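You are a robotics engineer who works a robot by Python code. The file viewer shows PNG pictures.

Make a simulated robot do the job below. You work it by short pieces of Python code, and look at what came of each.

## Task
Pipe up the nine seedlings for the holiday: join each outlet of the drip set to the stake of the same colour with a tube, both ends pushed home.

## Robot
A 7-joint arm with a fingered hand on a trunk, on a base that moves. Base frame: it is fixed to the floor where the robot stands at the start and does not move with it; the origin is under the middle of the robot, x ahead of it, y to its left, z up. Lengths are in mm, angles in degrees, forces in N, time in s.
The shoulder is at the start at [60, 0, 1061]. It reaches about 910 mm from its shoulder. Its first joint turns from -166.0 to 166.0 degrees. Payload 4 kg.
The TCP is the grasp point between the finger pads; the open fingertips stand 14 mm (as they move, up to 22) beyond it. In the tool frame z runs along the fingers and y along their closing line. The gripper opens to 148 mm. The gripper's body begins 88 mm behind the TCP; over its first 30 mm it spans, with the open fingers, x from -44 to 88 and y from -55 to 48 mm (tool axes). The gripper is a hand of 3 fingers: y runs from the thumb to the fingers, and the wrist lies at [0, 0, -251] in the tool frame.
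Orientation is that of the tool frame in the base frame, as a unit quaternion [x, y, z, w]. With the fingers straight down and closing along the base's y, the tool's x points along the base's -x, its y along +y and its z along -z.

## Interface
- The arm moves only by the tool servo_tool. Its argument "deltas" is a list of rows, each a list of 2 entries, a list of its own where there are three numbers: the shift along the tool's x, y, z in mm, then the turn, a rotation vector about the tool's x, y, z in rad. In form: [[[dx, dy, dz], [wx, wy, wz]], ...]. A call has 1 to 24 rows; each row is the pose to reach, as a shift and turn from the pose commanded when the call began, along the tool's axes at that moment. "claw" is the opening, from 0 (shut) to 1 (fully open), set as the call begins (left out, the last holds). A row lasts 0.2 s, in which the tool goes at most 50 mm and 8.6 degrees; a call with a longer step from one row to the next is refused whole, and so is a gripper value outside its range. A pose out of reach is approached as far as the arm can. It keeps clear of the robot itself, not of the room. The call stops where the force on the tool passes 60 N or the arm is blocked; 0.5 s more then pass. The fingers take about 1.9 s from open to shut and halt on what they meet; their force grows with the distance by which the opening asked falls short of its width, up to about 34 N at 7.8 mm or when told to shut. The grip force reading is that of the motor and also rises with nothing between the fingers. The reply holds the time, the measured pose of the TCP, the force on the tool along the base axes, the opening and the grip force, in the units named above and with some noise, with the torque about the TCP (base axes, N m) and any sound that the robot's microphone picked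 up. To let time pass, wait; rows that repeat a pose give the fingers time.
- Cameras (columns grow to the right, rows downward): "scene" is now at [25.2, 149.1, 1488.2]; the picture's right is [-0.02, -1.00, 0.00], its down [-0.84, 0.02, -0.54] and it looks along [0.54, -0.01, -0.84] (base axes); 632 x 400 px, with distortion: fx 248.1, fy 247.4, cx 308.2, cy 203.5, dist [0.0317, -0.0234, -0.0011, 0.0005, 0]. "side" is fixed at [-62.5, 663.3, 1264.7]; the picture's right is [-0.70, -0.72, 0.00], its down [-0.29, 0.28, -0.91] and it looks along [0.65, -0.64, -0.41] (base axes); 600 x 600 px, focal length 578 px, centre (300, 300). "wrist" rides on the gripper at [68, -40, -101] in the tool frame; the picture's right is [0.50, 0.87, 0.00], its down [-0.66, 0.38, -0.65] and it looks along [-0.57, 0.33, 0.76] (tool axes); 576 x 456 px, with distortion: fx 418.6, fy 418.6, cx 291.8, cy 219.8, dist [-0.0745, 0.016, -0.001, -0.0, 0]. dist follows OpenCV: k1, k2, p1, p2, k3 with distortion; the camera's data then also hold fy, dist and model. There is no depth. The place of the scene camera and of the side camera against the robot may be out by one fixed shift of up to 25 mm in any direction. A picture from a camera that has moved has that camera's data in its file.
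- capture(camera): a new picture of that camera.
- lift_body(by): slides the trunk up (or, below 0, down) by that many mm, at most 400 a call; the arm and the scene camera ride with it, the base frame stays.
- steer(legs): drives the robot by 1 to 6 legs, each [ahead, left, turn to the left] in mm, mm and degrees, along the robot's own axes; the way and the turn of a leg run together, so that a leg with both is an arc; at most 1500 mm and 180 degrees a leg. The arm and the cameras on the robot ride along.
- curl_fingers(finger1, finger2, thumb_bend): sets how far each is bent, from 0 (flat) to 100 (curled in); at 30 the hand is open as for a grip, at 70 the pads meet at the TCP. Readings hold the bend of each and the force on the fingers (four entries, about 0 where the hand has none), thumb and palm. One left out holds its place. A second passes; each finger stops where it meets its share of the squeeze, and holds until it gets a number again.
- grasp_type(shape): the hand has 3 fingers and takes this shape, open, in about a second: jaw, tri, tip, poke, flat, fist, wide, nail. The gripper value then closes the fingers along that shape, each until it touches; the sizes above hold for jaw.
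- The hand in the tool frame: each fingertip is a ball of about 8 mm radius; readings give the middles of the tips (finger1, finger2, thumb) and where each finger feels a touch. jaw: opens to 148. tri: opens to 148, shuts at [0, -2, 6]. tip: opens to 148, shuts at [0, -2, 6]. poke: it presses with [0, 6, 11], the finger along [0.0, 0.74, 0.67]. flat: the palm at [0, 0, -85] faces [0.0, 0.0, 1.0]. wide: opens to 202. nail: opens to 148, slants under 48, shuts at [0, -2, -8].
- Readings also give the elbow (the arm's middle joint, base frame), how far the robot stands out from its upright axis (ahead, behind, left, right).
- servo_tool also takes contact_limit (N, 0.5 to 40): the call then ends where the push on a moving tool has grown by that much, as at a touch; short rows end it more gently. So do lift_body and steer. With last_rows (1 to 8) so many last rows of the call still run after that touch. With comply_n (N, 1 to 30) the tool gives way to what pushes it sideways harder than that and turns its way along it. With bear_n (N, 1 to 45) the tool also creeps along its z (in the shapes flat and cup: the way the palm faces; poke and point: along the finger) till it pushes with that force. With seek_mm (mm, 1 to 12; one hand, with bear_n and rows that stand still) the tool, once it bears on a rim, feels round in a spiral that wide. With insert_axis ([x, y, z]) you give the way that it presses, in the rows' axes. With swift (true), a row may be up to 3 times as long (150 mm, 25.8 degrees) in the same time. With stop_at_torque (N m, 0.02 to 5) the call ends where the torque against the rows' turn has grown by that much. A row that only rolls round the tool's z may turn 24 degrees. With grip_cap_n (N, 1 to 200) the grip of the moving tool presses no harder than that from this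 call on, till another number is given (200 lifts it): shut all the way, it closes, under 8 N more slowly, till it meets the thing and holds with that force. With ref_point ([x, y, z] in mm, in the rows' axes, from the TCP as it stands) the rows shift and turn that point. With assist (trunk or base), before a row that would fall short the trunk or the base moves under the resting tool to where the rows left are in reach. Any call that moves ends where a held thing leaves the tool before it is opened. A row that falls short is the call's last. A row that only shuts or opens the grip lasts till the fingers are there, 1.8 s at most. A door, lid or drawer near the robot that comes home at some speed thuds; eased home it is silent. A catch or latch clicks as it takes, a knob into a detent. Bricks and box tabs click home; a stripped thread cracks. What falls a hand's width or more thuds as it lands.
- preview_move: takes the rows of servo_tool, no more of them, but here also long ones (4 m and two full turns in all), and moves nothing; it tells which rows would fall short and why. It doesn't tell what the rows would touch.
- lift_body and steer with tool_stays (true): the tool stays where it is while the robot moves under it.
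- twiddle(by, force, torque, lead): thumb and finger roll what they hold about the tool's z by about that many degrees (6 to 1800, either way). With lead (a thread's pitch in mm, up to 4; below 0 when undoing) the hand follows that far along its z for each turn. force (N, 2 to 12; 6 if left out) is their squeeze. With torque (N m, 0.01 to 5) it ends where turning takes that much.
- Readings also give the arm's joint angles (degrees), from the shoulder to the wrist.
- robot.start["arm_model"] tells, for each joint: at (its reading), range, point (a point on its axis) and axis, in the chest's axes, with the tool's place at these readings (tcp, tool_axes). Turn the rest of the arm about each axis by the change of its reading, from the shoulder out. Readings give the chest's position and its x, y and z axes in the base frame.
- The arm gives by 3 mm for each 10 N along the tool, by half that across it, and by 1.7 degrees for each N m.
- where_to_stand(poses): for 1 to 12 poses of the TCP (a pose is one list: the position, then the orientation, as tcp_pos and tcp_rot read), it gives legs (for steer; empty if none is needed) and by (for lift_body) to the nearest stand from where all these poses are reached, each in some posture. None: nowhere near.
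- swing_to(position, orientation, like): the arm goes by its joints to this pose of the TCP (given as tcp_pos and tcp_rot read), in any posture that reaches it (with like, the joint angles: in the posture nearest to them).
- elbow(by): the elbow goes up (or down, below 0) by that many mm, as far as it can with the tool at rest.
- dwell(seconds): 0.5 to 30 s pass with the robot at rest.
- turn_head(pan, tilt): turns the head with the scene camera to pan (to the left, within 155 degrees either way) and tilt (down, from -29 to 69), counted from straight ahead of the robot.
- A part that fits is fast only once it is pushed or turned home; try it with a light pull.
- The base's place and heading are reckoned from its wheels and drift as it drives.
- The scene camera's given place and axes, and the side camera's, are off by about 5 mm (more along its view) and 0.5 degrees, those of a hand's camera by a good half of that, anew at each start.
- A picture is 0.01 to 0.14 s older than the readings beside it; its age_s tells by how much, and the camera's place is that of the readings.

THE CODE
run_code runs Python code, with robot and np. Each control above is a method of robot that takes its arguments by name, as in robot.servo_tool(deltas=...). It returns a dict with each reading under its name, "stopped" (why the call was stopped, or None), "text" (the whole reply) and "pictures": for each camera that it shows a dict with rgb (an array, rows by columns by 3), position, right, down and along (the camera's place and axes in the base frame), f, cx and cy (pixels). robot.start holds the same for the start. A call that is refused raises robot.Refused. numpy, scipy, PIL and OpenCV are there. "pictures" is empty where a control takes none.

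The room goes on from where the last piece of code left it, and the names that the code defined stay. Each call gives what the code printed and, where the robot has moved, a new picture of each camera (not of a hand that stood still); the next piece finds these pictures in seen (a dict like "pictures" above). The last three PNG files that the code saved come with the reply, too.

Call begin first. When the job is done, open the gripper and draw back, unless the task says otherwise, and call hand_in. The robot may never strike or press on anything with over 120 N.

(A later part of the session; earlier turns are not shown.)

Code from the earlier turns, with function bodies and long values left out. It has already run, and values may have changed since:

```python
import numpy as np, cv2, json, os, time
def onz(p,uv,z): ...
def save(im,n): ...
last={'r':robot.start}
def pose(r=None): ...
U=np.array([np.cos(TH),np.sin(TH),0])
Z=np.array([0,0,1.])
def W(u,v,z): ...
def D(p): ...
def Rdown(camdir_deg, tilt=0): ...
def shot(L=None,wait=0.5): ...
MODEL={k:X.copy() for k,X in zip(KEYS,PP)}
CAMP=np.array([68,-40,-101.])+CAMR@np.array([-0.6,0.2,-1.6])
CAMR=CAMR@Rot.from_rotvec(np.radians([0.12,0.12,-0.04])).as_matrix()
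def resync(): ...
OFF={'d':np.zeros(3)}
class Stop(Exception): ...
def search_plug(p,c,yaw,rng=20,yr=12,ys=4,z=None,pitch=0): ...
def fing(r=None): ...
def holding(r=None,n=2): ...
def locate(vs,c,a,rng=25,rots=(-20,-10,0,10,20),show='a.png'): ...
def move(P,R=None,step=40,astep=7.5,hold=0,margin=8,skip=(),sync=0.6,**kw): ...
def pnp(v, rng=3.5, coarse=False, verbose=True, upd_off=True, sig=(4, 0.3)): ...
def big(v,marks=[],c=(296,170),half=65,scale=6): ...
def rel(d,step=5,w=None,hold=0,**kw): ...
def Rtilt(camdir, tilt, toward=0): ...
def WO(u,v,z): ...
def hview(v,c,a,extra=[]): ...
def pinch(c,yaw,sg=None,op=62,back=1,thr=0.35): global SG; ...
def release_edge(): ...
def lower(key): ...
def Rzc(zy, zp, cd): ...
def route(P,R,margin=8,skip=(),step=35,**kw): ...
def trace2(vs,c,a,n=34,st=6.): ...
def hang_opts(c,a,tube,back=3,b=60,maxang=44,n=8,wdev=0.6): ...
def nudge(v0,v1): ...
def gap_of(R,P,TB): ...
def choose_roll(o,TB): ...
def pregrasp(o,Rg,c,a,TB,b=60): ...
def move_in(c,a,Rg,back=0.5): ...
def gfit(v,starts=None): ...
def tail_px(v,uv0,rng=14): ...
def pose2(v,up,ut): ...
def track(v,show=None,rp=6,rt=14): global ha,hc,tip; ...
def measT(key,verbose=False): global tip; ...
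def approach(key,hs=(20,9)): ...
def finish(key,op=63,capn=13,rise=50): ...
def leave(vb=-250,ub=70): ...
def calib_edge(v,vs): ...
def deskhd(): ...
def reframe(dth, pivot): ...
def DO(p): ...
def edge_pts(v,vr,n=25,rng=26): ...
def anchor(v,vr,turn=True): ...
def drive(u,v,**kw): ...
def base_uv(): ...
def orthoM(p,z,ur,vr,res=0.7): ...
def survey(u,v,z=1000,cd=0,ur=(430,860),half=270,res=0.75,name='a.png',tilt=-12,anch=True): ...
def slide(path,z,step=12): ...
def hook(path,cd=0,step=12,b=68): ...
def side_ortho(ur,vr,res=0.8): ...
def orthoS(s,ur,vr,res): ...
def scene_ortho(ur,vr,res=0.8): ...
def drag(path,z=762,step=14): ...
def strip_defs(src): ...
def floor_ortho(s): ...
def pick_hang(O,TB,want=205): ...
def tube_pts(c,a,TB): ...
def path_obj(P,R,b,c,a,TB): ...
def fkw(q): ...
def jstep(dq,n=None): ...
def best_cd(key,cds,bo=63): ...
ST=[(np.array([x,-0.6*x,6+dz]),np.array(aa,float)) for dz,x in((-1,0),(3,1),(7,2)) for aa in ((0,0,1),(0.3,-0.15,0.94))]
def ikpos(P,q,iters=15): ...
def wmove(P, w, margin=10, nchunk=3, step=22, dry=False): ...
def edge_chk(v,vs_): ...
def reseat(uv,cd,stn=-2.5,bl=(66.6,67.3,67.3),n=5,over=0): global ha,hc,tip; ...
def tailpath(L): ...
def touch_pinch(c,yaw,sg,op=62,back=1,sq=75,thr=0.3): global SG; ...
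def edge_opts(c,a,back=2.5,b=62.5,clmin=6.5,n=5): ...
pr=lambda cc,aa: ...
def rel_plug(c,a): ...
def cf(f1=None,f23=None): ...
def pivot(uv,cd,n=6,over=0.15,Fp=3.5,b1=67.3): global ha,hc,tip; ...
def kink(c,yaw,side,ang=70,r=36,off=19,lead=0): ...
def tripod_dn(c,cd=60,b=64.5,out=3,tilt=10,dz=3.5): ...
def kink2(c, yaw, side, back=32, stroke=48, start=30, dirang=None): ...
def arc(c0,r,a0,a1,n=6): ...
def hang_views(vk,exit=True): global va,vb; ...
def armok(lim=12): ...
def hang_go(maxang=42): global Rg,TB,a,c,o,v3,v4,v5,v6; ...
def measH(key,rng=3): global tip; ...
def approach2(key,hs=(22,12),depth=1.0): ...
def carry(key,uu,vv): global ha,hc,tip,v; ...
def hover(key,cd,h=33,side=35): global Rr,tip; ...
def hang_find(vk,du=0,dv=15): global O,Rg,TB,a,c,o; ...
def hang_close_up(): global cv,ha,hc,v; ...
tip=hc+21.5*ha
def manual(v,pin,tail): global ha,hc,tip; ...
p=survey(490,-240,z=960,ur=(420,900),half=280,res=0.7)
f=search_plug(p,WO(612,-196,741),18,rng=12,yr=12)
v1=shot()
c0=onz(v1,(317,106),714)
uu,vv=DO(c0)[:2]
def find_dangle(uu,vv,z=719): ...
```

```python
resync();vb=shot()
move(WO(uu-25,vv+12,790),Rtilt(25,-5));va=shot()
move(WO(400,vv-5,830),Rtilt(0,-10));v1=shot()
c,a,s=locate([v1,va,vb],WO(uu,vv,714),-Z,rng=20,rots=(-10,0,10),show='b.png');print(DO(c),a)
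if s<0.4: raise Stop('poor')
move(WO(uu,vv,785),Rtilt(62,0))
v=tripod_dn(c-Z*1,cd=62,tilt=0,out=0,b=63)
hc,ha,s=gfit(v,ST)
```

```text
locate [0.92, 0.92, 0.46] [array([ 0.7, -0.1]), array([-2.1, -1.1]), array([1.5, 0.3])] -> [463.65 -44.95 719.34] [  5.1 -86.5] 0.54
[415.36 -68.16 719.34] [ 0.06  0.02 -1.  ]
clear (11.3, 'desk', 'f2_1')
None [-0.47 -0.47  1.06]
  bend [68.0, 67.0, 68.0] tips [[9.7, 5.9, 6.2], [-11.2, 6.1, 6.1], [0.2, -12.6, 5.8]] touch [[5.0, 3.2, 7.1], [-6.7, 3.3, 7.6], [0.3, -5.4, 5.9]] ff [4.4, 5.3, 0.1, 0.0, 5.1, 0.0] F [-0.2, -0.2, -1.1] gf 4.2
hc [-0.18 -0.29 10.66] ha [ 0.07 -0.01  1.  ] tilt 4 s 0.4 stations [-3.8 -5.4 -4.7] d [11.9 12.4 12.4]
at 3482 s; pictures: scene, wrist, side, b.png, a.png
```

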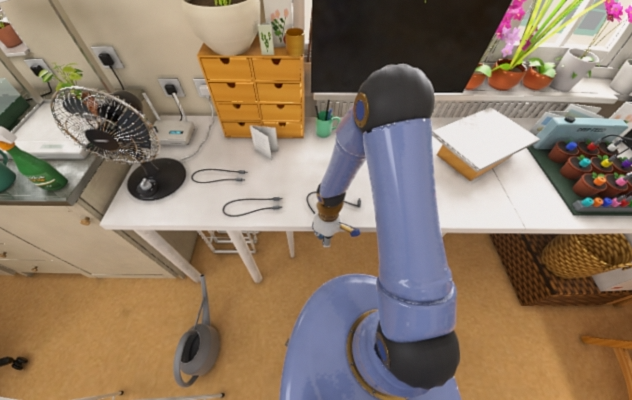

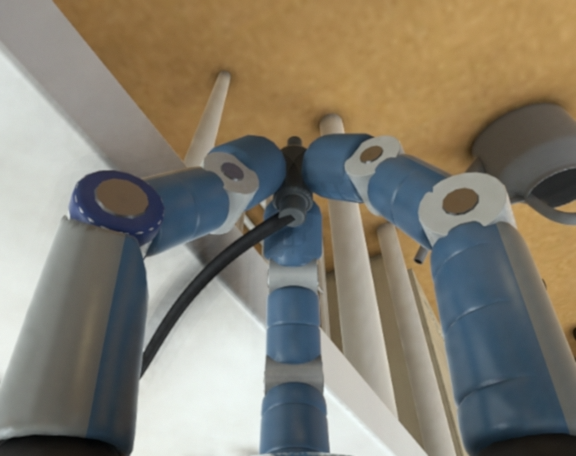

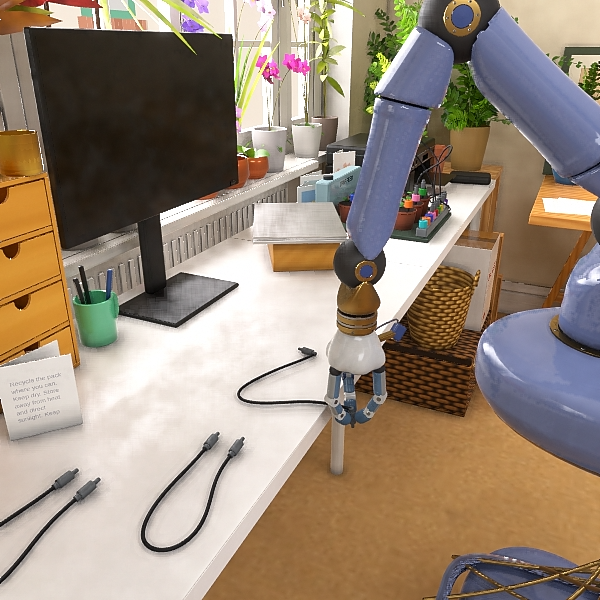

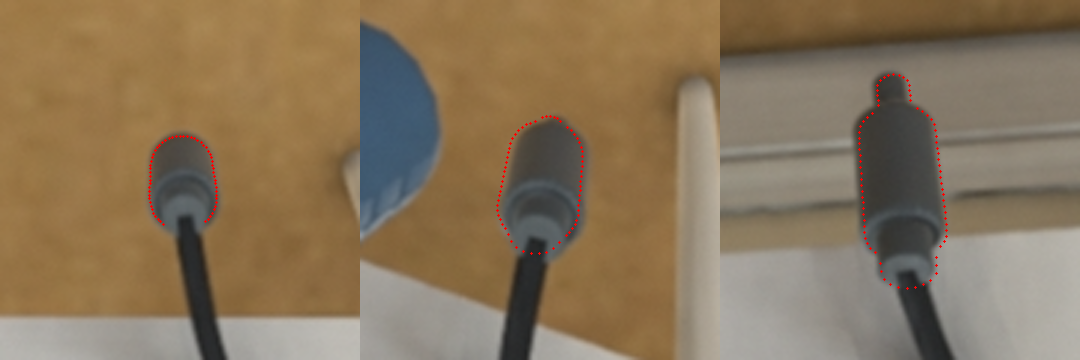

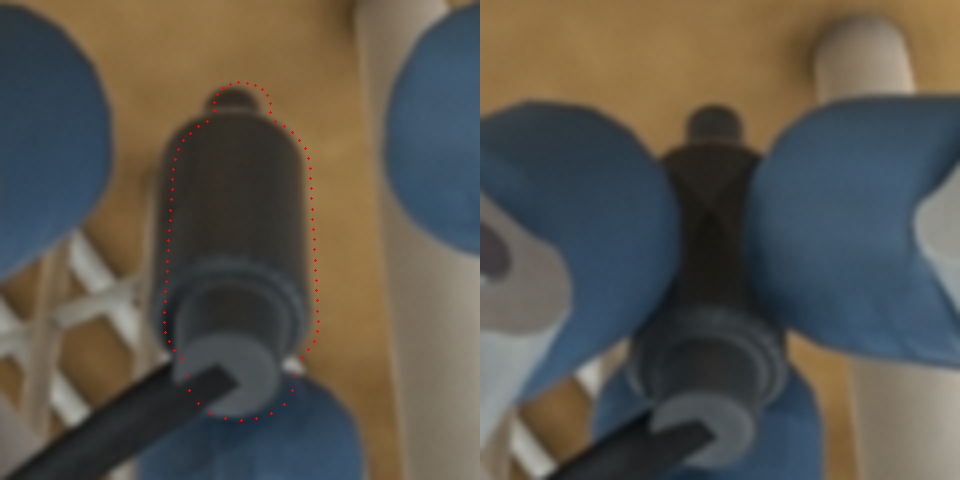

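```python
key='o_blue'
def carry(key,uu,vv):
    global hc,ha,tip,v
    rel(Z*40-U*5,step=8)
    move(WO(uu,vv,900),Rdown(30),step=25);move(WO(400,vv-30,1135),Rdown(0),step=25);fing()
    move(WO(360,base_uv()[1]+40,1135),Rdown(-30),step=25)
    OFF['d']=OFF['d']-U*15
    drive(0,-900);fing();print(base_uv(),DO(pose()[0]))
    if not holding(n=3): raise Stop('lost')
    move(WO(400,-965,1010),Rdown(-90),step=25)
    route(WO(430,-965,930),Rdown(-130),step=25);route(WO(500,-965,900),Rdown(-170),step=20)
    v=shot(wait=1);print(D(OFF['d']));q,n=pnp(v,coarse=True);q,n=pnp(v);print(D(OFF['d']),list(q.get('det',{})))
    hc,ha,s=gfit(v,[(hc,ha)]);tip=hc+21.5*ha;save(hview(v,hc,ha),'a.png')
    best_cd(key,range(-192,-150,6))
carry(key,416,-68)
```

```text
bend [68.0, 67.0, 68.0] tips [[9.7, 5.9, 6.2], [-11.2, 6.1, 6.1], [0.2, -12.6, 5.8]] touch [[5.0, 2.7, 8.0], [-5.8, 3.5, 7.2], [0.1, -6.1, 6.4]] ff [5.2, 6.1, 0.1, 0.1, 5.5, 0.1] F [0.4, -0.5, -1.2] gf 4.2
base [  46.78 -860.07] 16.8 None
  bend [68.0, 67.0, 68.0] tips [[10.8, 6.5, 5.8], [-11.2, 6.1, 6.1], [0.2, -12.6, 5.8]] touch [[4.9, 2.8, 7.4], [-5.3, 3.5, 7.2], [0.1, -5.7, 6.1]] ff [5.1, 6.0, 0.1, 0.1, 5.4, 0.1] F [-1.4, 0.7, -0.5] gf 3.4
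[  13.5  -883.28] [ 358.3  -832.82 1134.8 ]
[33.29 23.21  0.  ]
coarse [43.29 15.21  0.  ] 1.3
pnp: no holes
pnp: no holes
[43.29 15.21  0.  ] []
hc [ 0.34 -0.16 11.52] ha [ 0.08 -0.01  1.  ] tilt 5 s 0.34 stations [-4.3 -6.4 -5.6] d [12.5 12.7 12.5]
-192 [(0.5, 'o_pink', 'f0_1'), (7.6, 'pots', 'f2_2')] (-3.0, 'o_pink', 'f0_2') [ 12.  12.  49. 104.] 0.0
-186 [(2.4, 'o_pink', 'f0_2'), (8.9, 'pots', 'f2_2')] (-0.1, 'o_pink', 'f0_2') [ 12.  10.  49. 100.] 0.0
-180 [(4.5, 'o_pink', 'f0_2'), (10.0, 'pots', 'f0_2')] (2.9, 'o_pink', 'f0_2') [13.  9. 49. 95.] 0.0
-174 [(6.8, 'o_pink', 'f0_2'), (8.4, 'pots', 'f0_2')] (4.4, 'pots', 'f0_2') [13.  7. 49. 91.] 0.0
-168 [(7.0, 'pots', 'f0_2'), (9.1, 'o_pink', 'f0_2')] (2.6, 'pots', 'f0_2') [14.  6. 49. 86.] 0.0
-162 [(5.7, 'pots', 'f0_2'), (11.1, 'o_orange', 'f2_2')] (1.0, 'pots', 'f0_2') [14.  4. 49. 81.] 0.0
-156 [(4.6, 'pots', 'f0_2'), (10.9, 'o_orange', 'f2_2')] (-0.2, 'pots', 'f0_2') [14.  3. 49. 76.] 0.0
at 3504 s; pictures: scene, wrist, side, a.png
```

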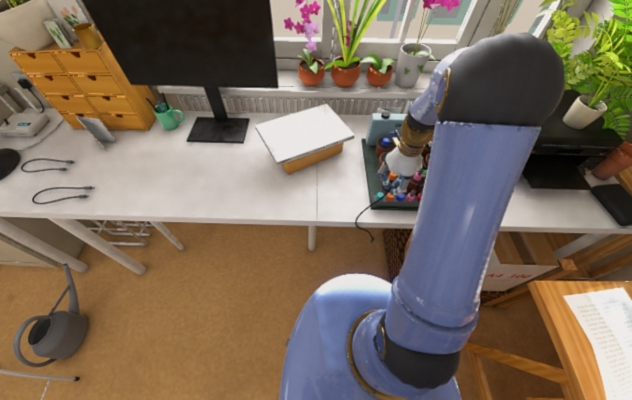

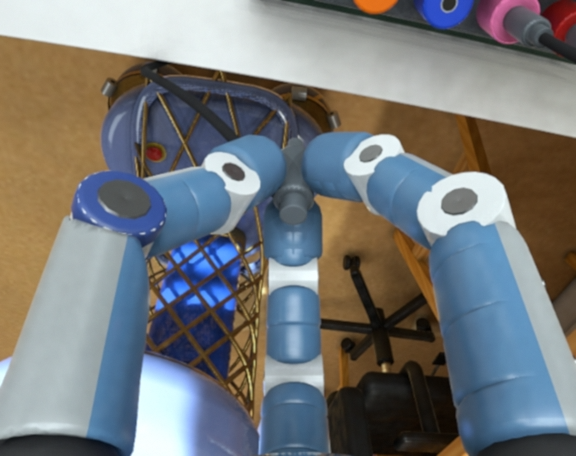

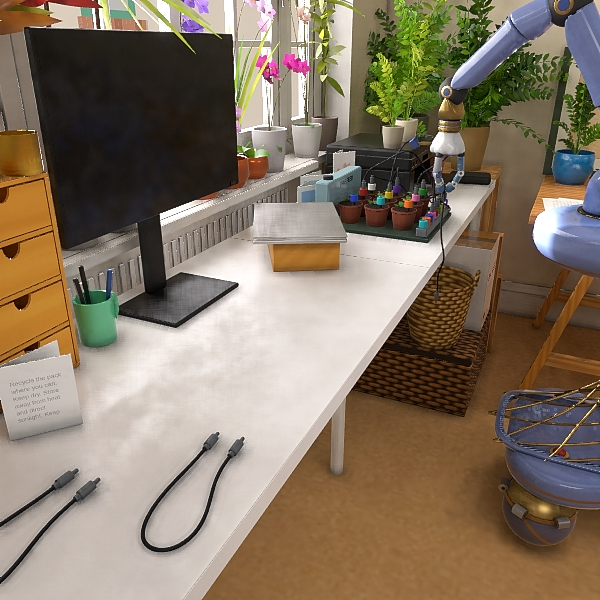

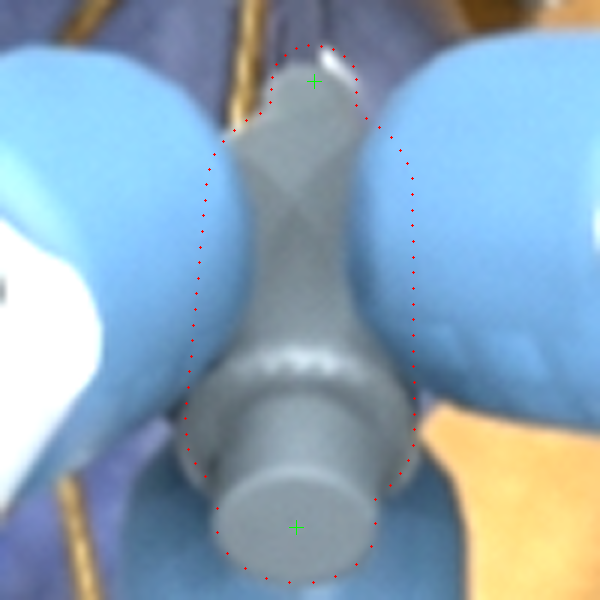

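```python
print(D(onz(v,(450,4),794)-MODEL['o_blue']))
route(WO(525,-975,885),Rdown(-172),step=15)
v=shot(wait=1);q,n=pnp(v,coarse=True);q,n=pnp(v);print(D(OFF['d']),list(q.get('det',{})))
hc,ha,s=gfit(v,[(hc,ha)]);tip=hc+21.5*ha;track(v,show='a.png')
```

```text
[46.17 15.02  0.13]
coarse [47.29 19.21  0.  ] 2.6
pnp n 3 inl 3 med 0.05 dx [0.29 4.47 0.06] [0.12 0.03 0.62]
pnp n 3 inl 3 med 0.05 dx [-0.29  1.66  0.04] [0.07 0.03 0.76]
[46.83 16.02  0.  ] ['o_blue', 'o_orange', 'o_cyan']
hc [ 0.12 -0.02 11.  ] ha [0.04 0.   1.  ] tilt 3 s 0.37 stations [-4.1 -5.4 -5.2] d [12.5 12.7 12.6]
track 0.76 0.71 hc [-0.13 -0.21 11.34] ha [0.03 0.01 1.  ] d [12.7 12.6 12.4] st [-4.6 -5.5 -5.6]
at 3509 s; pictures: scene, wrist, side, a.png
```

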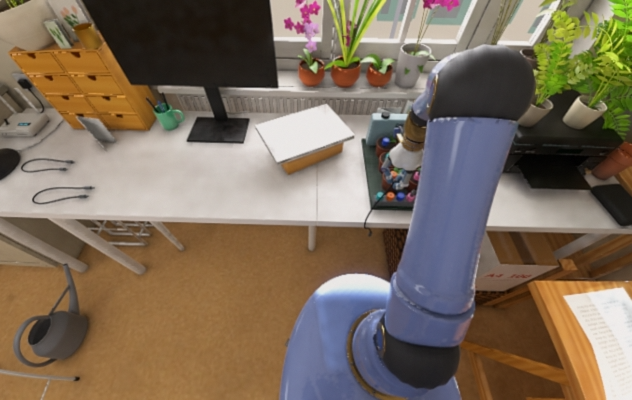

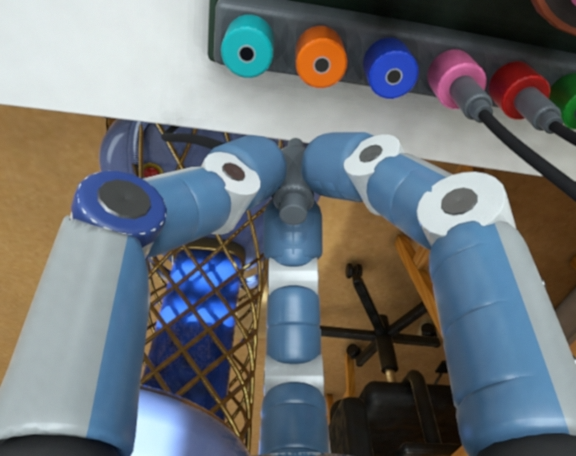

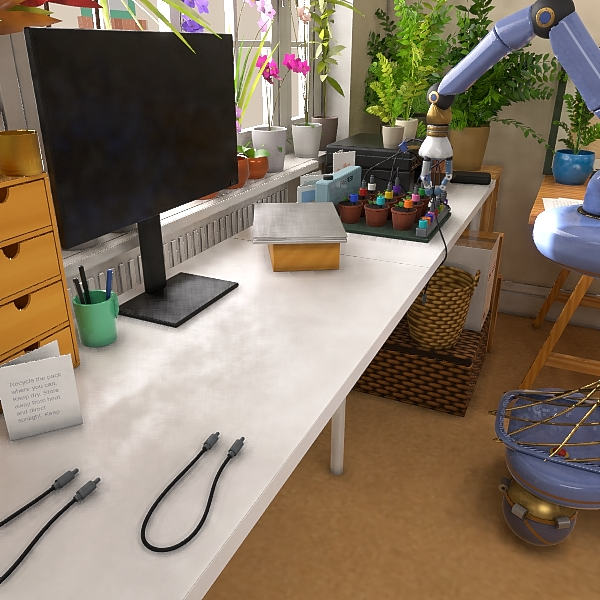

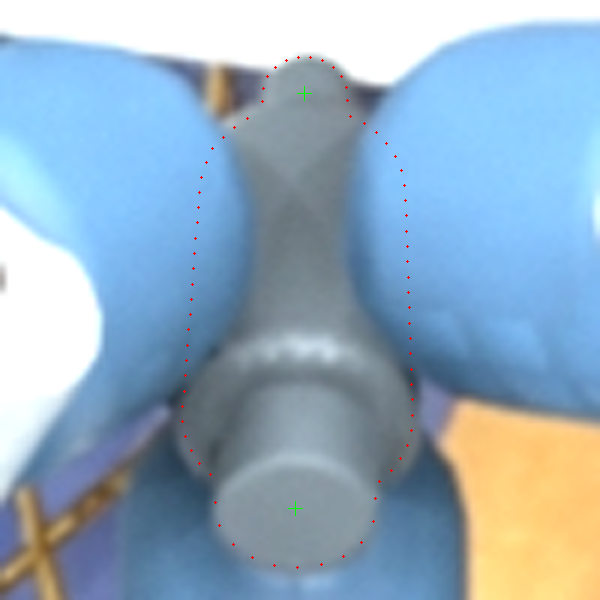

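```python
hover(key,-174)
d=approach(key)
```

```text
[0.0, -0.2, 0.8]
track 0.89 0.7 hc [-0.18 -0.13 11.45] ha [0.03 0.01 1.  ] d [12.8 12.5 12.4] st [-4.6 -5.7 -5.7]
  pin-hole [ 0.12 -1.18 31.22] tilt [ 0.3 -0.1] n 3 True F [0.09, 0.06, -0.14]
clear at home (6.4, 'o_pink', 'f0_2')
track 0.6 0.72 hc [-0.22 -0.01 11.19] ha [0.02 0.02 1.  ] d [12.7 12.6 12.5] st [-4.5 -5.1 -5.7]
  pin-hole [-0.93 -1.2  20.44] tilt [-0.9 -0.5] n 3 True F [0.0, 0.31, 0.18]
track 0.26 0.75 hc [-0.37 -0.03 10.36] ha [-0.02  0.04  1.  ] d [12.7 12.6 12.4] st [-4.  -3.8 -5. ]
  pin-hole [-3.22  0.75  9.96] tilt [-2.7 -0. ] n 3 True F [0.12, 0.1, 0.11]
track 0.59 0.75 hc [-0.09  0.06 11.49] ha [0.03 0.02 1.  ] d [12.6 12.5 12.6] st [-4.6 -5.7 -5.9]
  pin-hole [ 1.52 -0.53  7.57] tilt [ 0.8 -0.3] n 3 True F [-0.18, -0.24, -0.12]
depth -3.2 stopped in row 6: the force on the tool changed by as much as was asked; the commanded pose now lies on the row's line, as far along as the tool got [-0.41, -0.71, 0.95]
  bend [68.0, 67.0, 68.0] tips [[11.0, 6.6, 6.0], [-11.2, 6.1, 6.1], [0.2, -12.6, 5.8]] touch [[4.7, 3.4, 7.0], [-6.0, 3.0, 7.1], [0.2, -6.5, 6.5]] ff [5.5, 5.8, 0.1, 0.0, 5.5, 0.1] F [0.3, -1.0, 1.2] gf 4.1
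at 3521 s; pictures: scene, wrist, side, a.png
```

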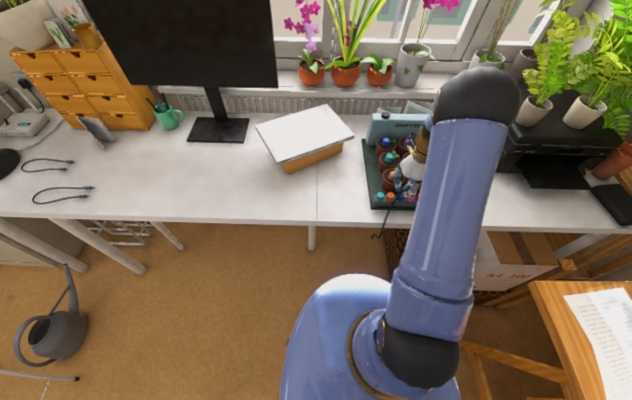

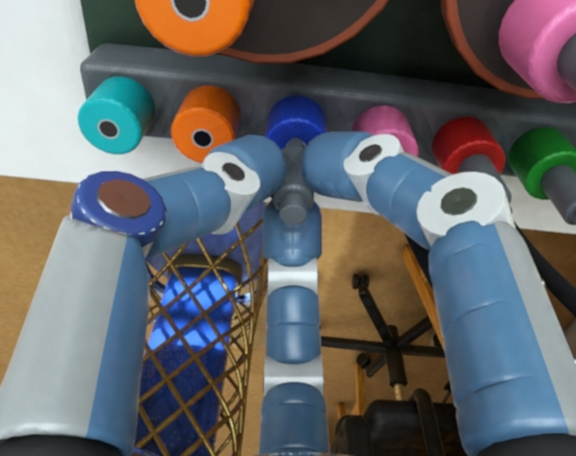

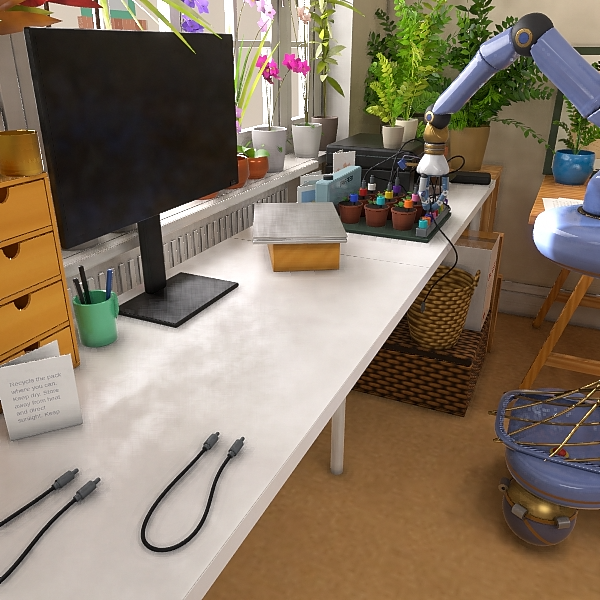

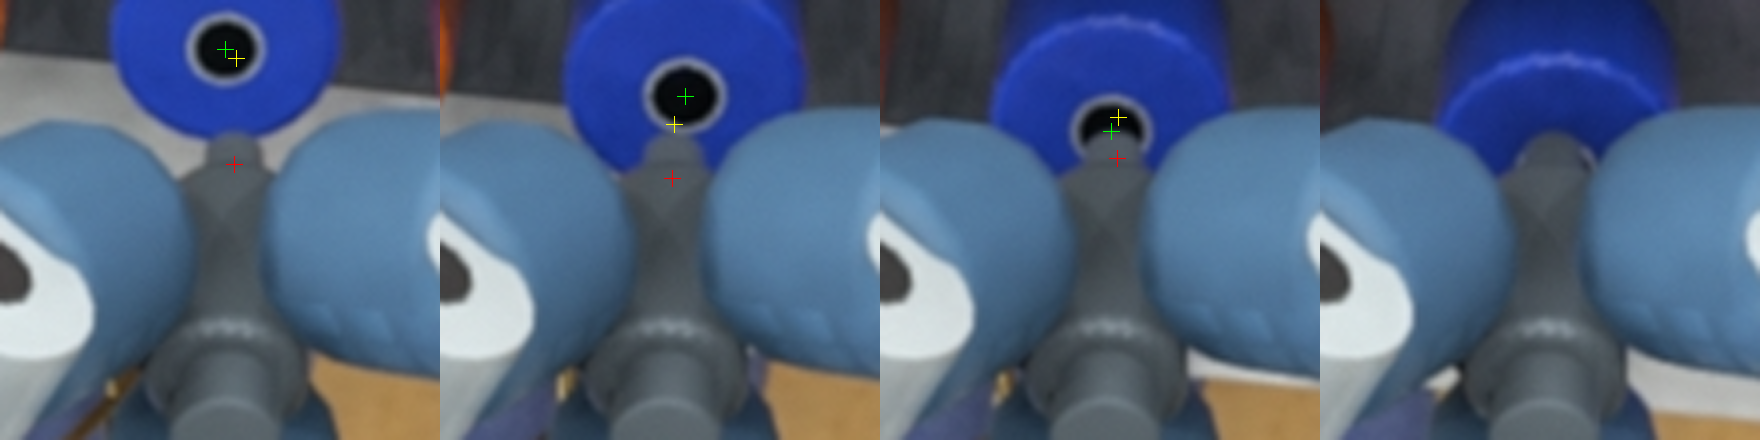

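```python
def reseat_pin(d=2.0,side=0):
    zc=pose()[0][2];P,R=pose();dr=R.apply(tip-CAMP);h=np.r_[dr[:2],0];h/=np.linalg.norm(h);rt=R.apply(CAMR[:,0])
    rel(Z*2.5,step=1.5);rel(h*d+rt*side,step=1);v=shot();im=big(v,c=(292,160),half=55,scale=4)
    r=rel(-Z*5.5,step=1,contact_limit=2.5);v=shot();print('below contact',round(zc-pose()[0][2],1),r['stopped'] and 'touch',last['r']['mean force'])
    save(np.hstack([im,big(v,c=(292,160),half=55,scale=4)]),'a.png')
reseat_pin(2.0)
```

```text
below contact 2.3 None [-0.58, -0.95, 2.03]
at 3525 s; pictures: scene, wrist, side, a.png
```

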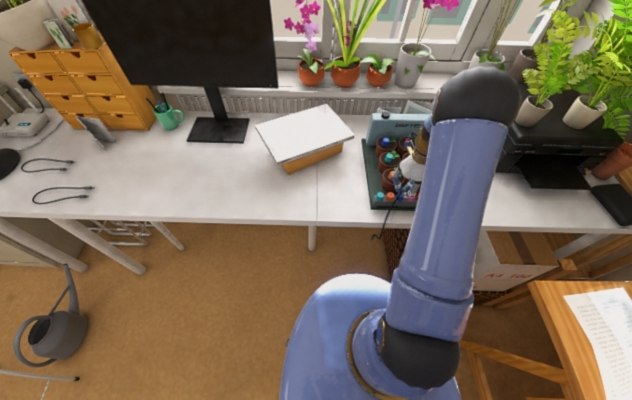

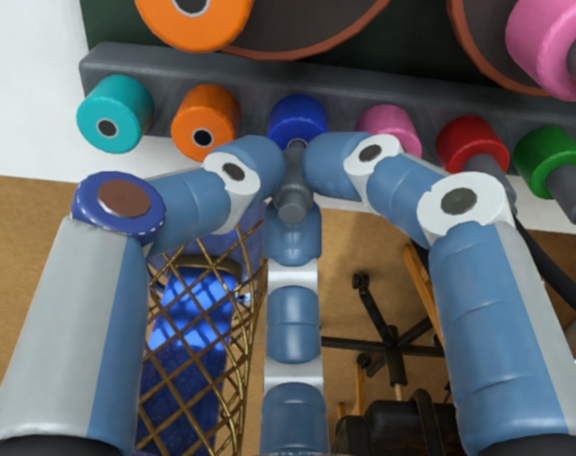

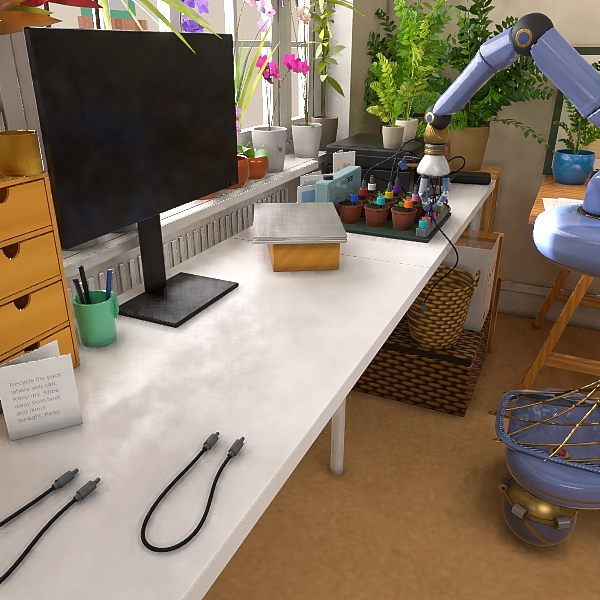

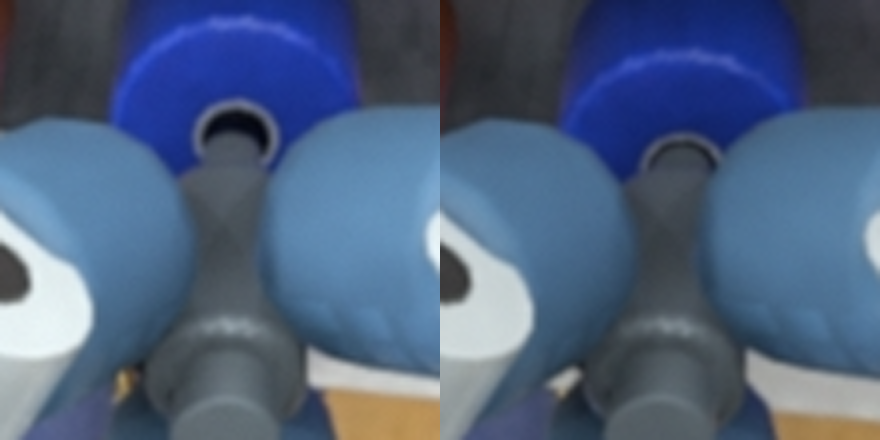

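```python
ok=finish(key,op=63.5,rise=42);print(ok,last['r']['contact_force'])
if ok:
    import shutil;shutil.copy('a.png','c.png')
    r=rel(W(-10,45,8),step=8,contact_limit=4);print(r['stopped'])
    hang_views(-1022);hang_find(-1022,dv=25)
```

```text
2.0 dz 0.5 F [-0.6 -0.2  3.1] [13.1, 12.9] 11.4 [68.0, 68.0, 68.0]  
3.5 dz 2.6 F [-0.5 -0.6  2.9] [13.5, 13.3] 11.9 [68.0, 68.0, 68.0]  
5.0 dz 1.5 F [ 0.2 -0.3  5.3] [13.9, 13.1] 12.1 [68.0, 68.0, 68.0]  
6.5 dz 2.9 F [-0.4  0.1  7.6] [14.0, 13.6] 12.6 [68.0, 68.0, 68.0]  
8.0 dz 3.8 F [-0.   0.1  9.3] [14.3, 14.3] 13.0 [68.0, 68.0, 68.0]  
9.5 dz 4.2 F [-0.6 -0.4 10.4] [14.4, 14.5] 13.1 [68.0, 68.0, 68.0]  
11.0 dz 6.7 F [ 1.2 -0.7  9.8] [15.7, 13.9] 12.8 [68.0, 68.0, 68.0]  
  >> ['heard: snap']
12.5 dz 9.0 F [ 0.1 -1.2  8. ] [15.1, 14.3] 12.8 [68.0, 68.0, 68.0] SNAP 
14.0 dz 9.4 F [ 1.   0.2 12.1] [15.6, 14.2] 13.9 [68.0, 68.0, 68.0] SNAP 
15.5 dz 8.4 F [ 1.4 -0.4 14.9] [16.1, 14.7] 14.8 [68.0, 68.0, 68.0] SNAP 
F [2.28, 2.04, 1.39]
rise None
True [0.3, -1.0, 0.9]
None
base [   4.75 -729.29] 16.7 None
locate [0.81, 0.55] [array([-0. , -0.1]), array([0.1, 0. ])] -> [ 551.8  -983.17  502.88] [-16.9 -82.9] 0.6
[ 505.81 -998.87  502.88]
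[[504.0, -998.0, 520.0], [496.0, -992.0, 549.0], [484.0, -984.0, 575.0], [471.0, -978.0, 601.0], [453.0, -973.0, 624.0], [435.0, -968.0, 648.0], [423.0, -961.0, 675.0], [427.0, -960.0, 703.0], [445.0, -968.0, 726.0]]
11.0 (18.0, 120.7, 5.9, 30.0, array([ 22.5, -54.8]))
11.0 (18.0, 114.0, 5.9, 30.0, array([ 22.5, -54.8]))
7.4 (15.5, 115.6, 13.3, 33.0, array([ 32. , -52.7]))
7.4 (15.5, 107.9, 6.9, 33.0, array([ 32. , -52.7]))
7.4 (27.4, 124.9, 11.0, 33.0, array([ 23.3, -51.8]))
7.4 (27.4, 112.6, 7.7, 33.0, array([ 23.3, -51.8]))
pick 10.9 (18.0, 126.3, 5.9, 30.0, array([ 22.5, -54.8])) gap 206 [  38.   92.   -7.   71.  -84.  -36. -121.] 0.0 (18.0, 'desk', 'cuff') ((30, 'desk'), 104) [0.3  0.4  0.87]
[39.9, 63.6, 17.0, 138.3, 17.5, -55.6, -80.6]
at 3560 s; pictures: scene, wrist, side, c.png, b.png, a.png
```

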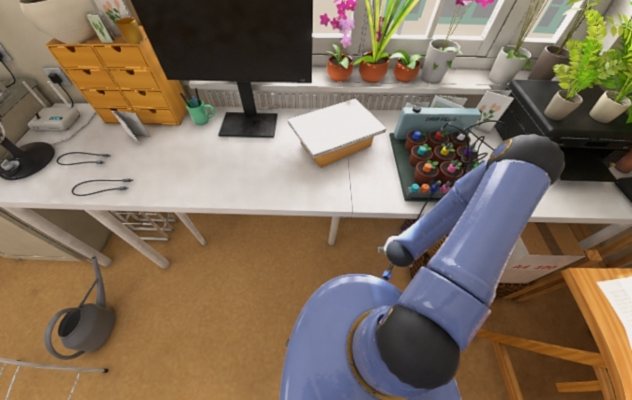

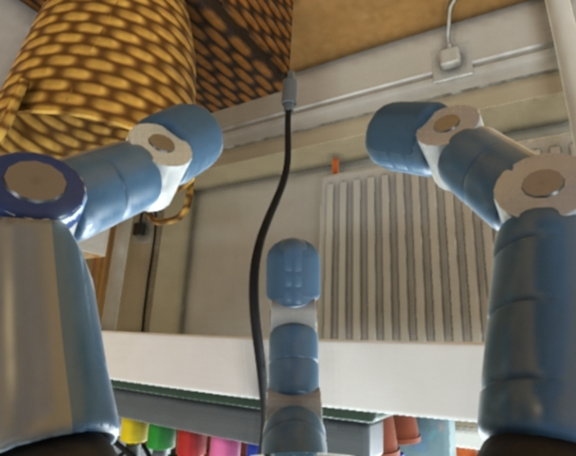

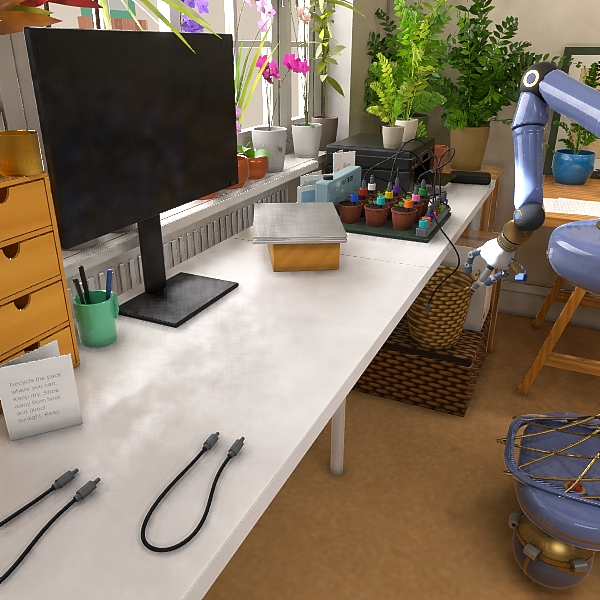

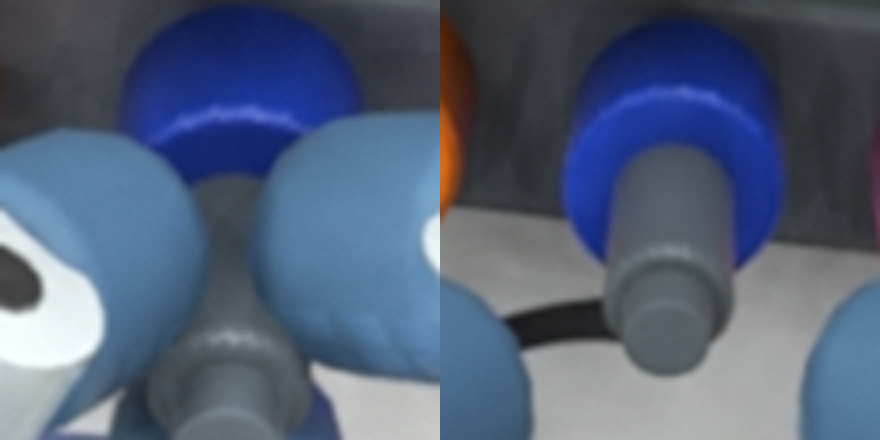

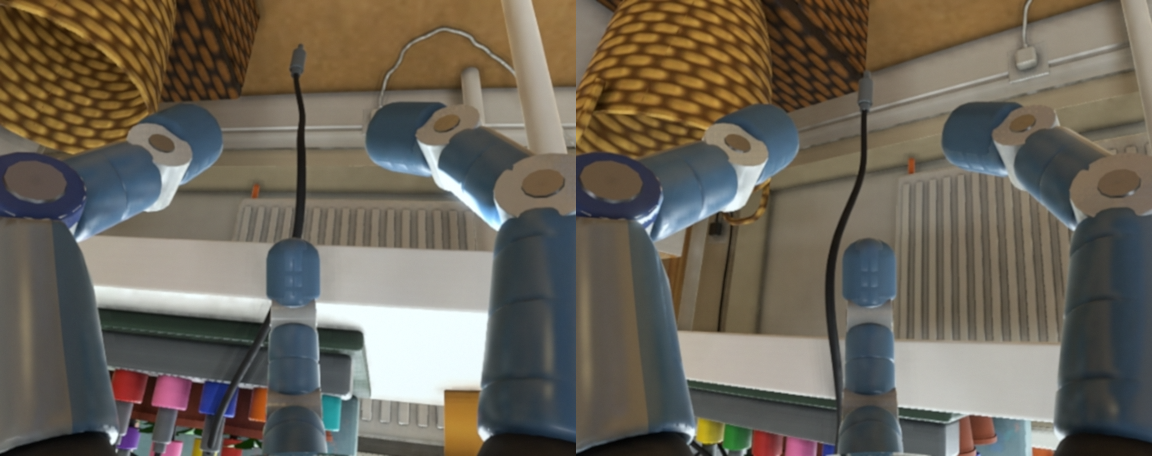

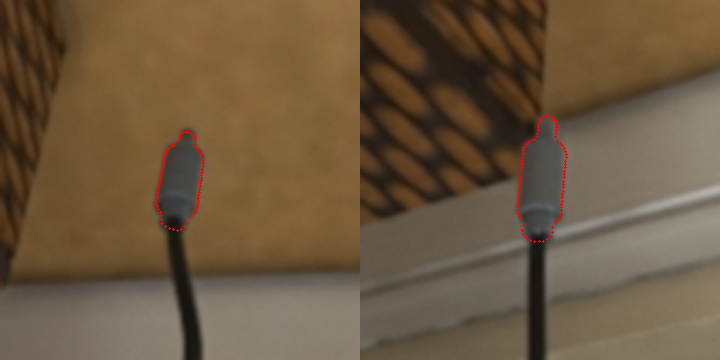

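```python
hang_go()
```

```text
pregrasp [  0.  -0. -42.] 9.6 17.6
po 25.4
[39.2, 76.2, -13.2, 113.3, -45.0, -56.4, -113.2] ((185, 'desk'), 24)
po 31.3
[29.5, 84.8, -24.5, 87.6, -71.0, -53.4, -126.4] ((89, 'desk'), 108)
locate [0.58, 0.45, 0.6] [array([-0.6, -1.2]), array([-0.7,  2. ]), array([ 0.2, -1.4])] -> [ 550.6  -983.13  503.05] [ 39.3 -88.2] 0.53
[ 504.61 -998.83  503.05]
pick 7.1 (18.4, 128.7, 4.7, 33.0, array([ 20.9, -55.3])) gap 205 [  37.   92.   -7.   72.  -81.  -36. -122.] 0.0 (18.4, 'desk', 'cuff') ((31, 'desk'), 103) [0.25 0.49 0.84]
pregrasp [ -0.  -0. -42.] 8.0 17.3
po 18.5 (17.3, 'desk', 'palm')
[27.4, 88.3, -22.4, 81.5, -69.2, -48.9, -121.5] ((53, 'desk'), 108)
[ 505.15 -998.8   502.72] [ 75.4 -88.2] 0.5066525340080261
off [-1.38  1.07  1.04] axis [0.2  0.49 0.85] 0.66 None
off [0.26 0.44 1.1 ] axis [0.21 0.49 0.85] 0.64 None
[26.5, 94.3, -21.3, 72.1, -70.1, -45.7, -116.7] ((27, 'desk'), 100)
at 3578 s; pictures: scene, wrist, side, b.png, a.png
```

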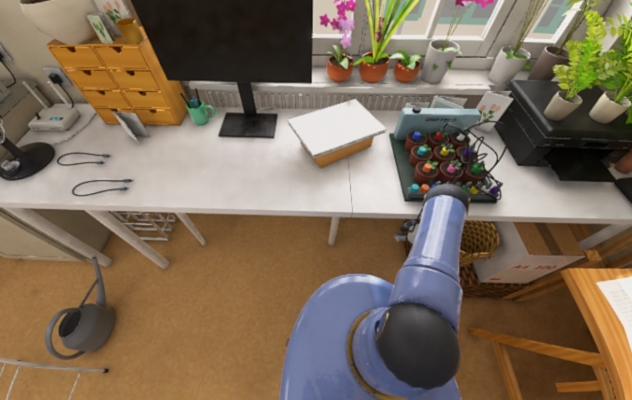

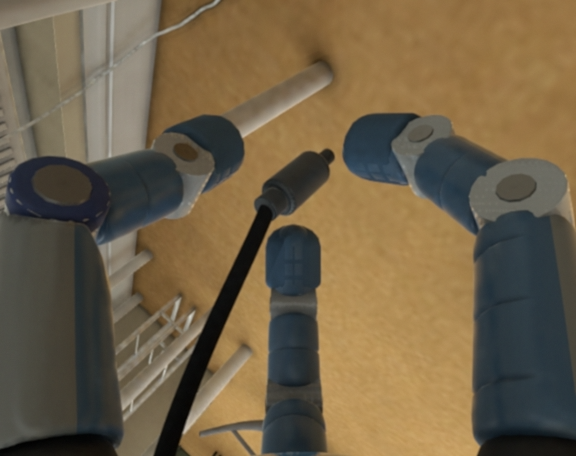

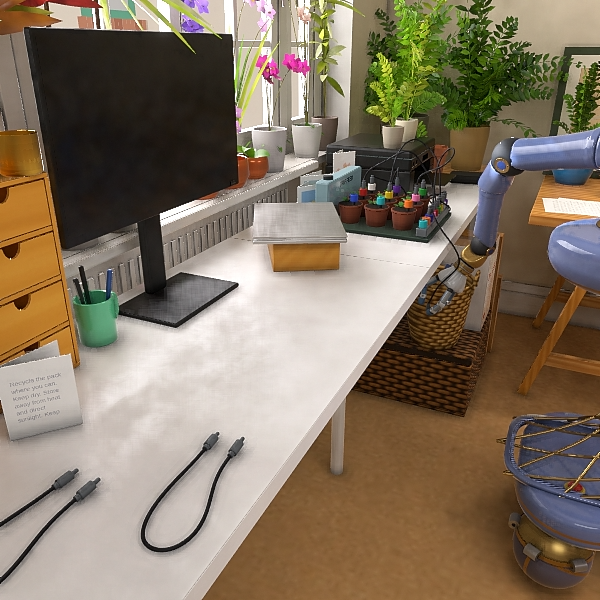

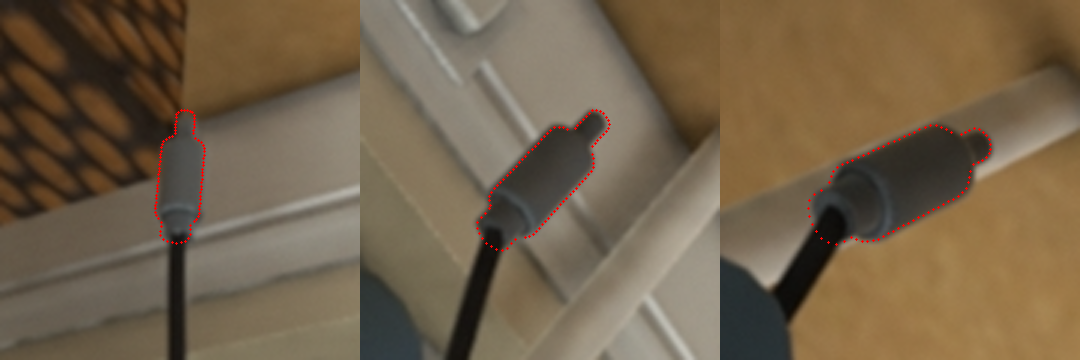

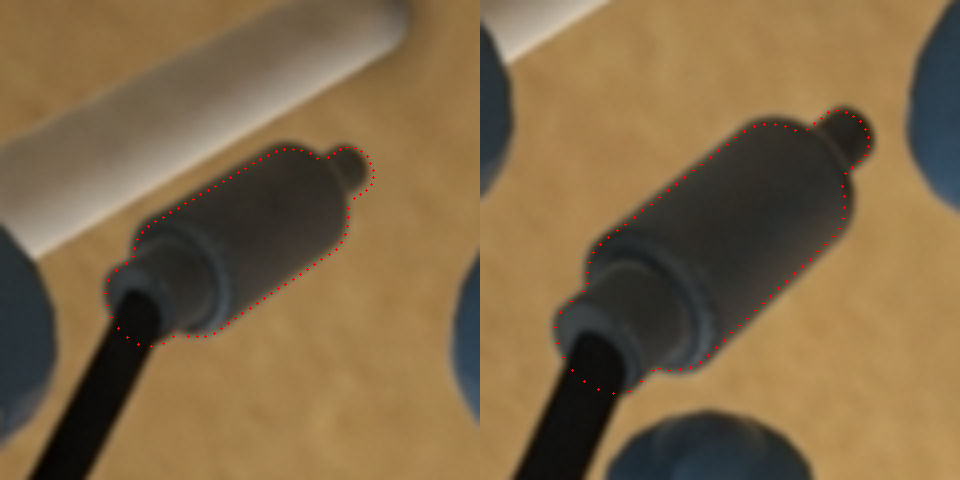

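```python
hang_close_up()
```

```text
bend [68.0, 67.0, 68.0] tips [[10.9, 4.9, 6.6], [-11.2, 6.8, 5.6], [-0.4, -11.4, 6.1]] touch [[5.6, 3.1, 7.0], [-5.5, 3.0, 5.9], [0.6, -6.6, 5.0]] ff [4.7, 4.7, 0.0, 0.0, 4.1, 0.0] F [0.4, -0.3, -0.2] gf 4.3
hc [-0.59  0.07  7.68] ha [0.06 0.17 0.98] tilt 11 s 0.37 stations [ 0.5 -1.5 -3.5] d [12.5 12.6 11. ]
  bend [68.0, 68.0, 68.0] tips [[10.9, 4.9, 6.6], [-11.2, 6.8, 5.6], [-0.4, -11.4, 6.1]] touch [[6.5, 2.2, 7.2], [-6.0, 3.7, 6.2], [-0.1, -7.2, 4.3]] ff [4.6, 4.7, 0.0, 0.0, 4.0, 0.0] F [-0.4, -0.5, -0.9] gf 4.4
[32.0, 54.2, -8.2, 124.1, -23.5, -23.1, -85.8] [  373. -1008.   679.] [-29.  -66.8] None
[30.3, 43.4, -6.8, 121.9, -10.7, -1.2, -71.4] [  373. -1019.   740.] [-49.6 -73.3] None
[29.2, 35.7, -9.9, 115.8, 3.8, 20.5, -58.5] [  370. -1030.   800.] [-63.5 -80.5] None
  bend [68.0, 68.0, 68.0] tips [[10.7, 4.6, 6.0], [-11.2, 6.8, 5.6], [-0.4, -11.4, 6.1]] touch [[4.5, 2.9, 7.0], [-6.2, 3.0, 5.4], [-0.2, -7.3, 5.3]] ff [4.4, 4.6, 0.0, 0.0, 4.2, 0.0] F [0.5, 0.9, 0.2] gf 4.0
[35.5, 32.2, -4.6, 96.5, 2.7, 51.5, -70.6]
hc [-1.06 -0.38  8.81] ha [0.02 0.1  1.  ] tilt 6 s 0.42 stations [-2.1 -2.7 -3.8] d [12.9 12.5 10.7]
at 3595 s; pictures: scene, wrist, side, a.png, b.png
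```

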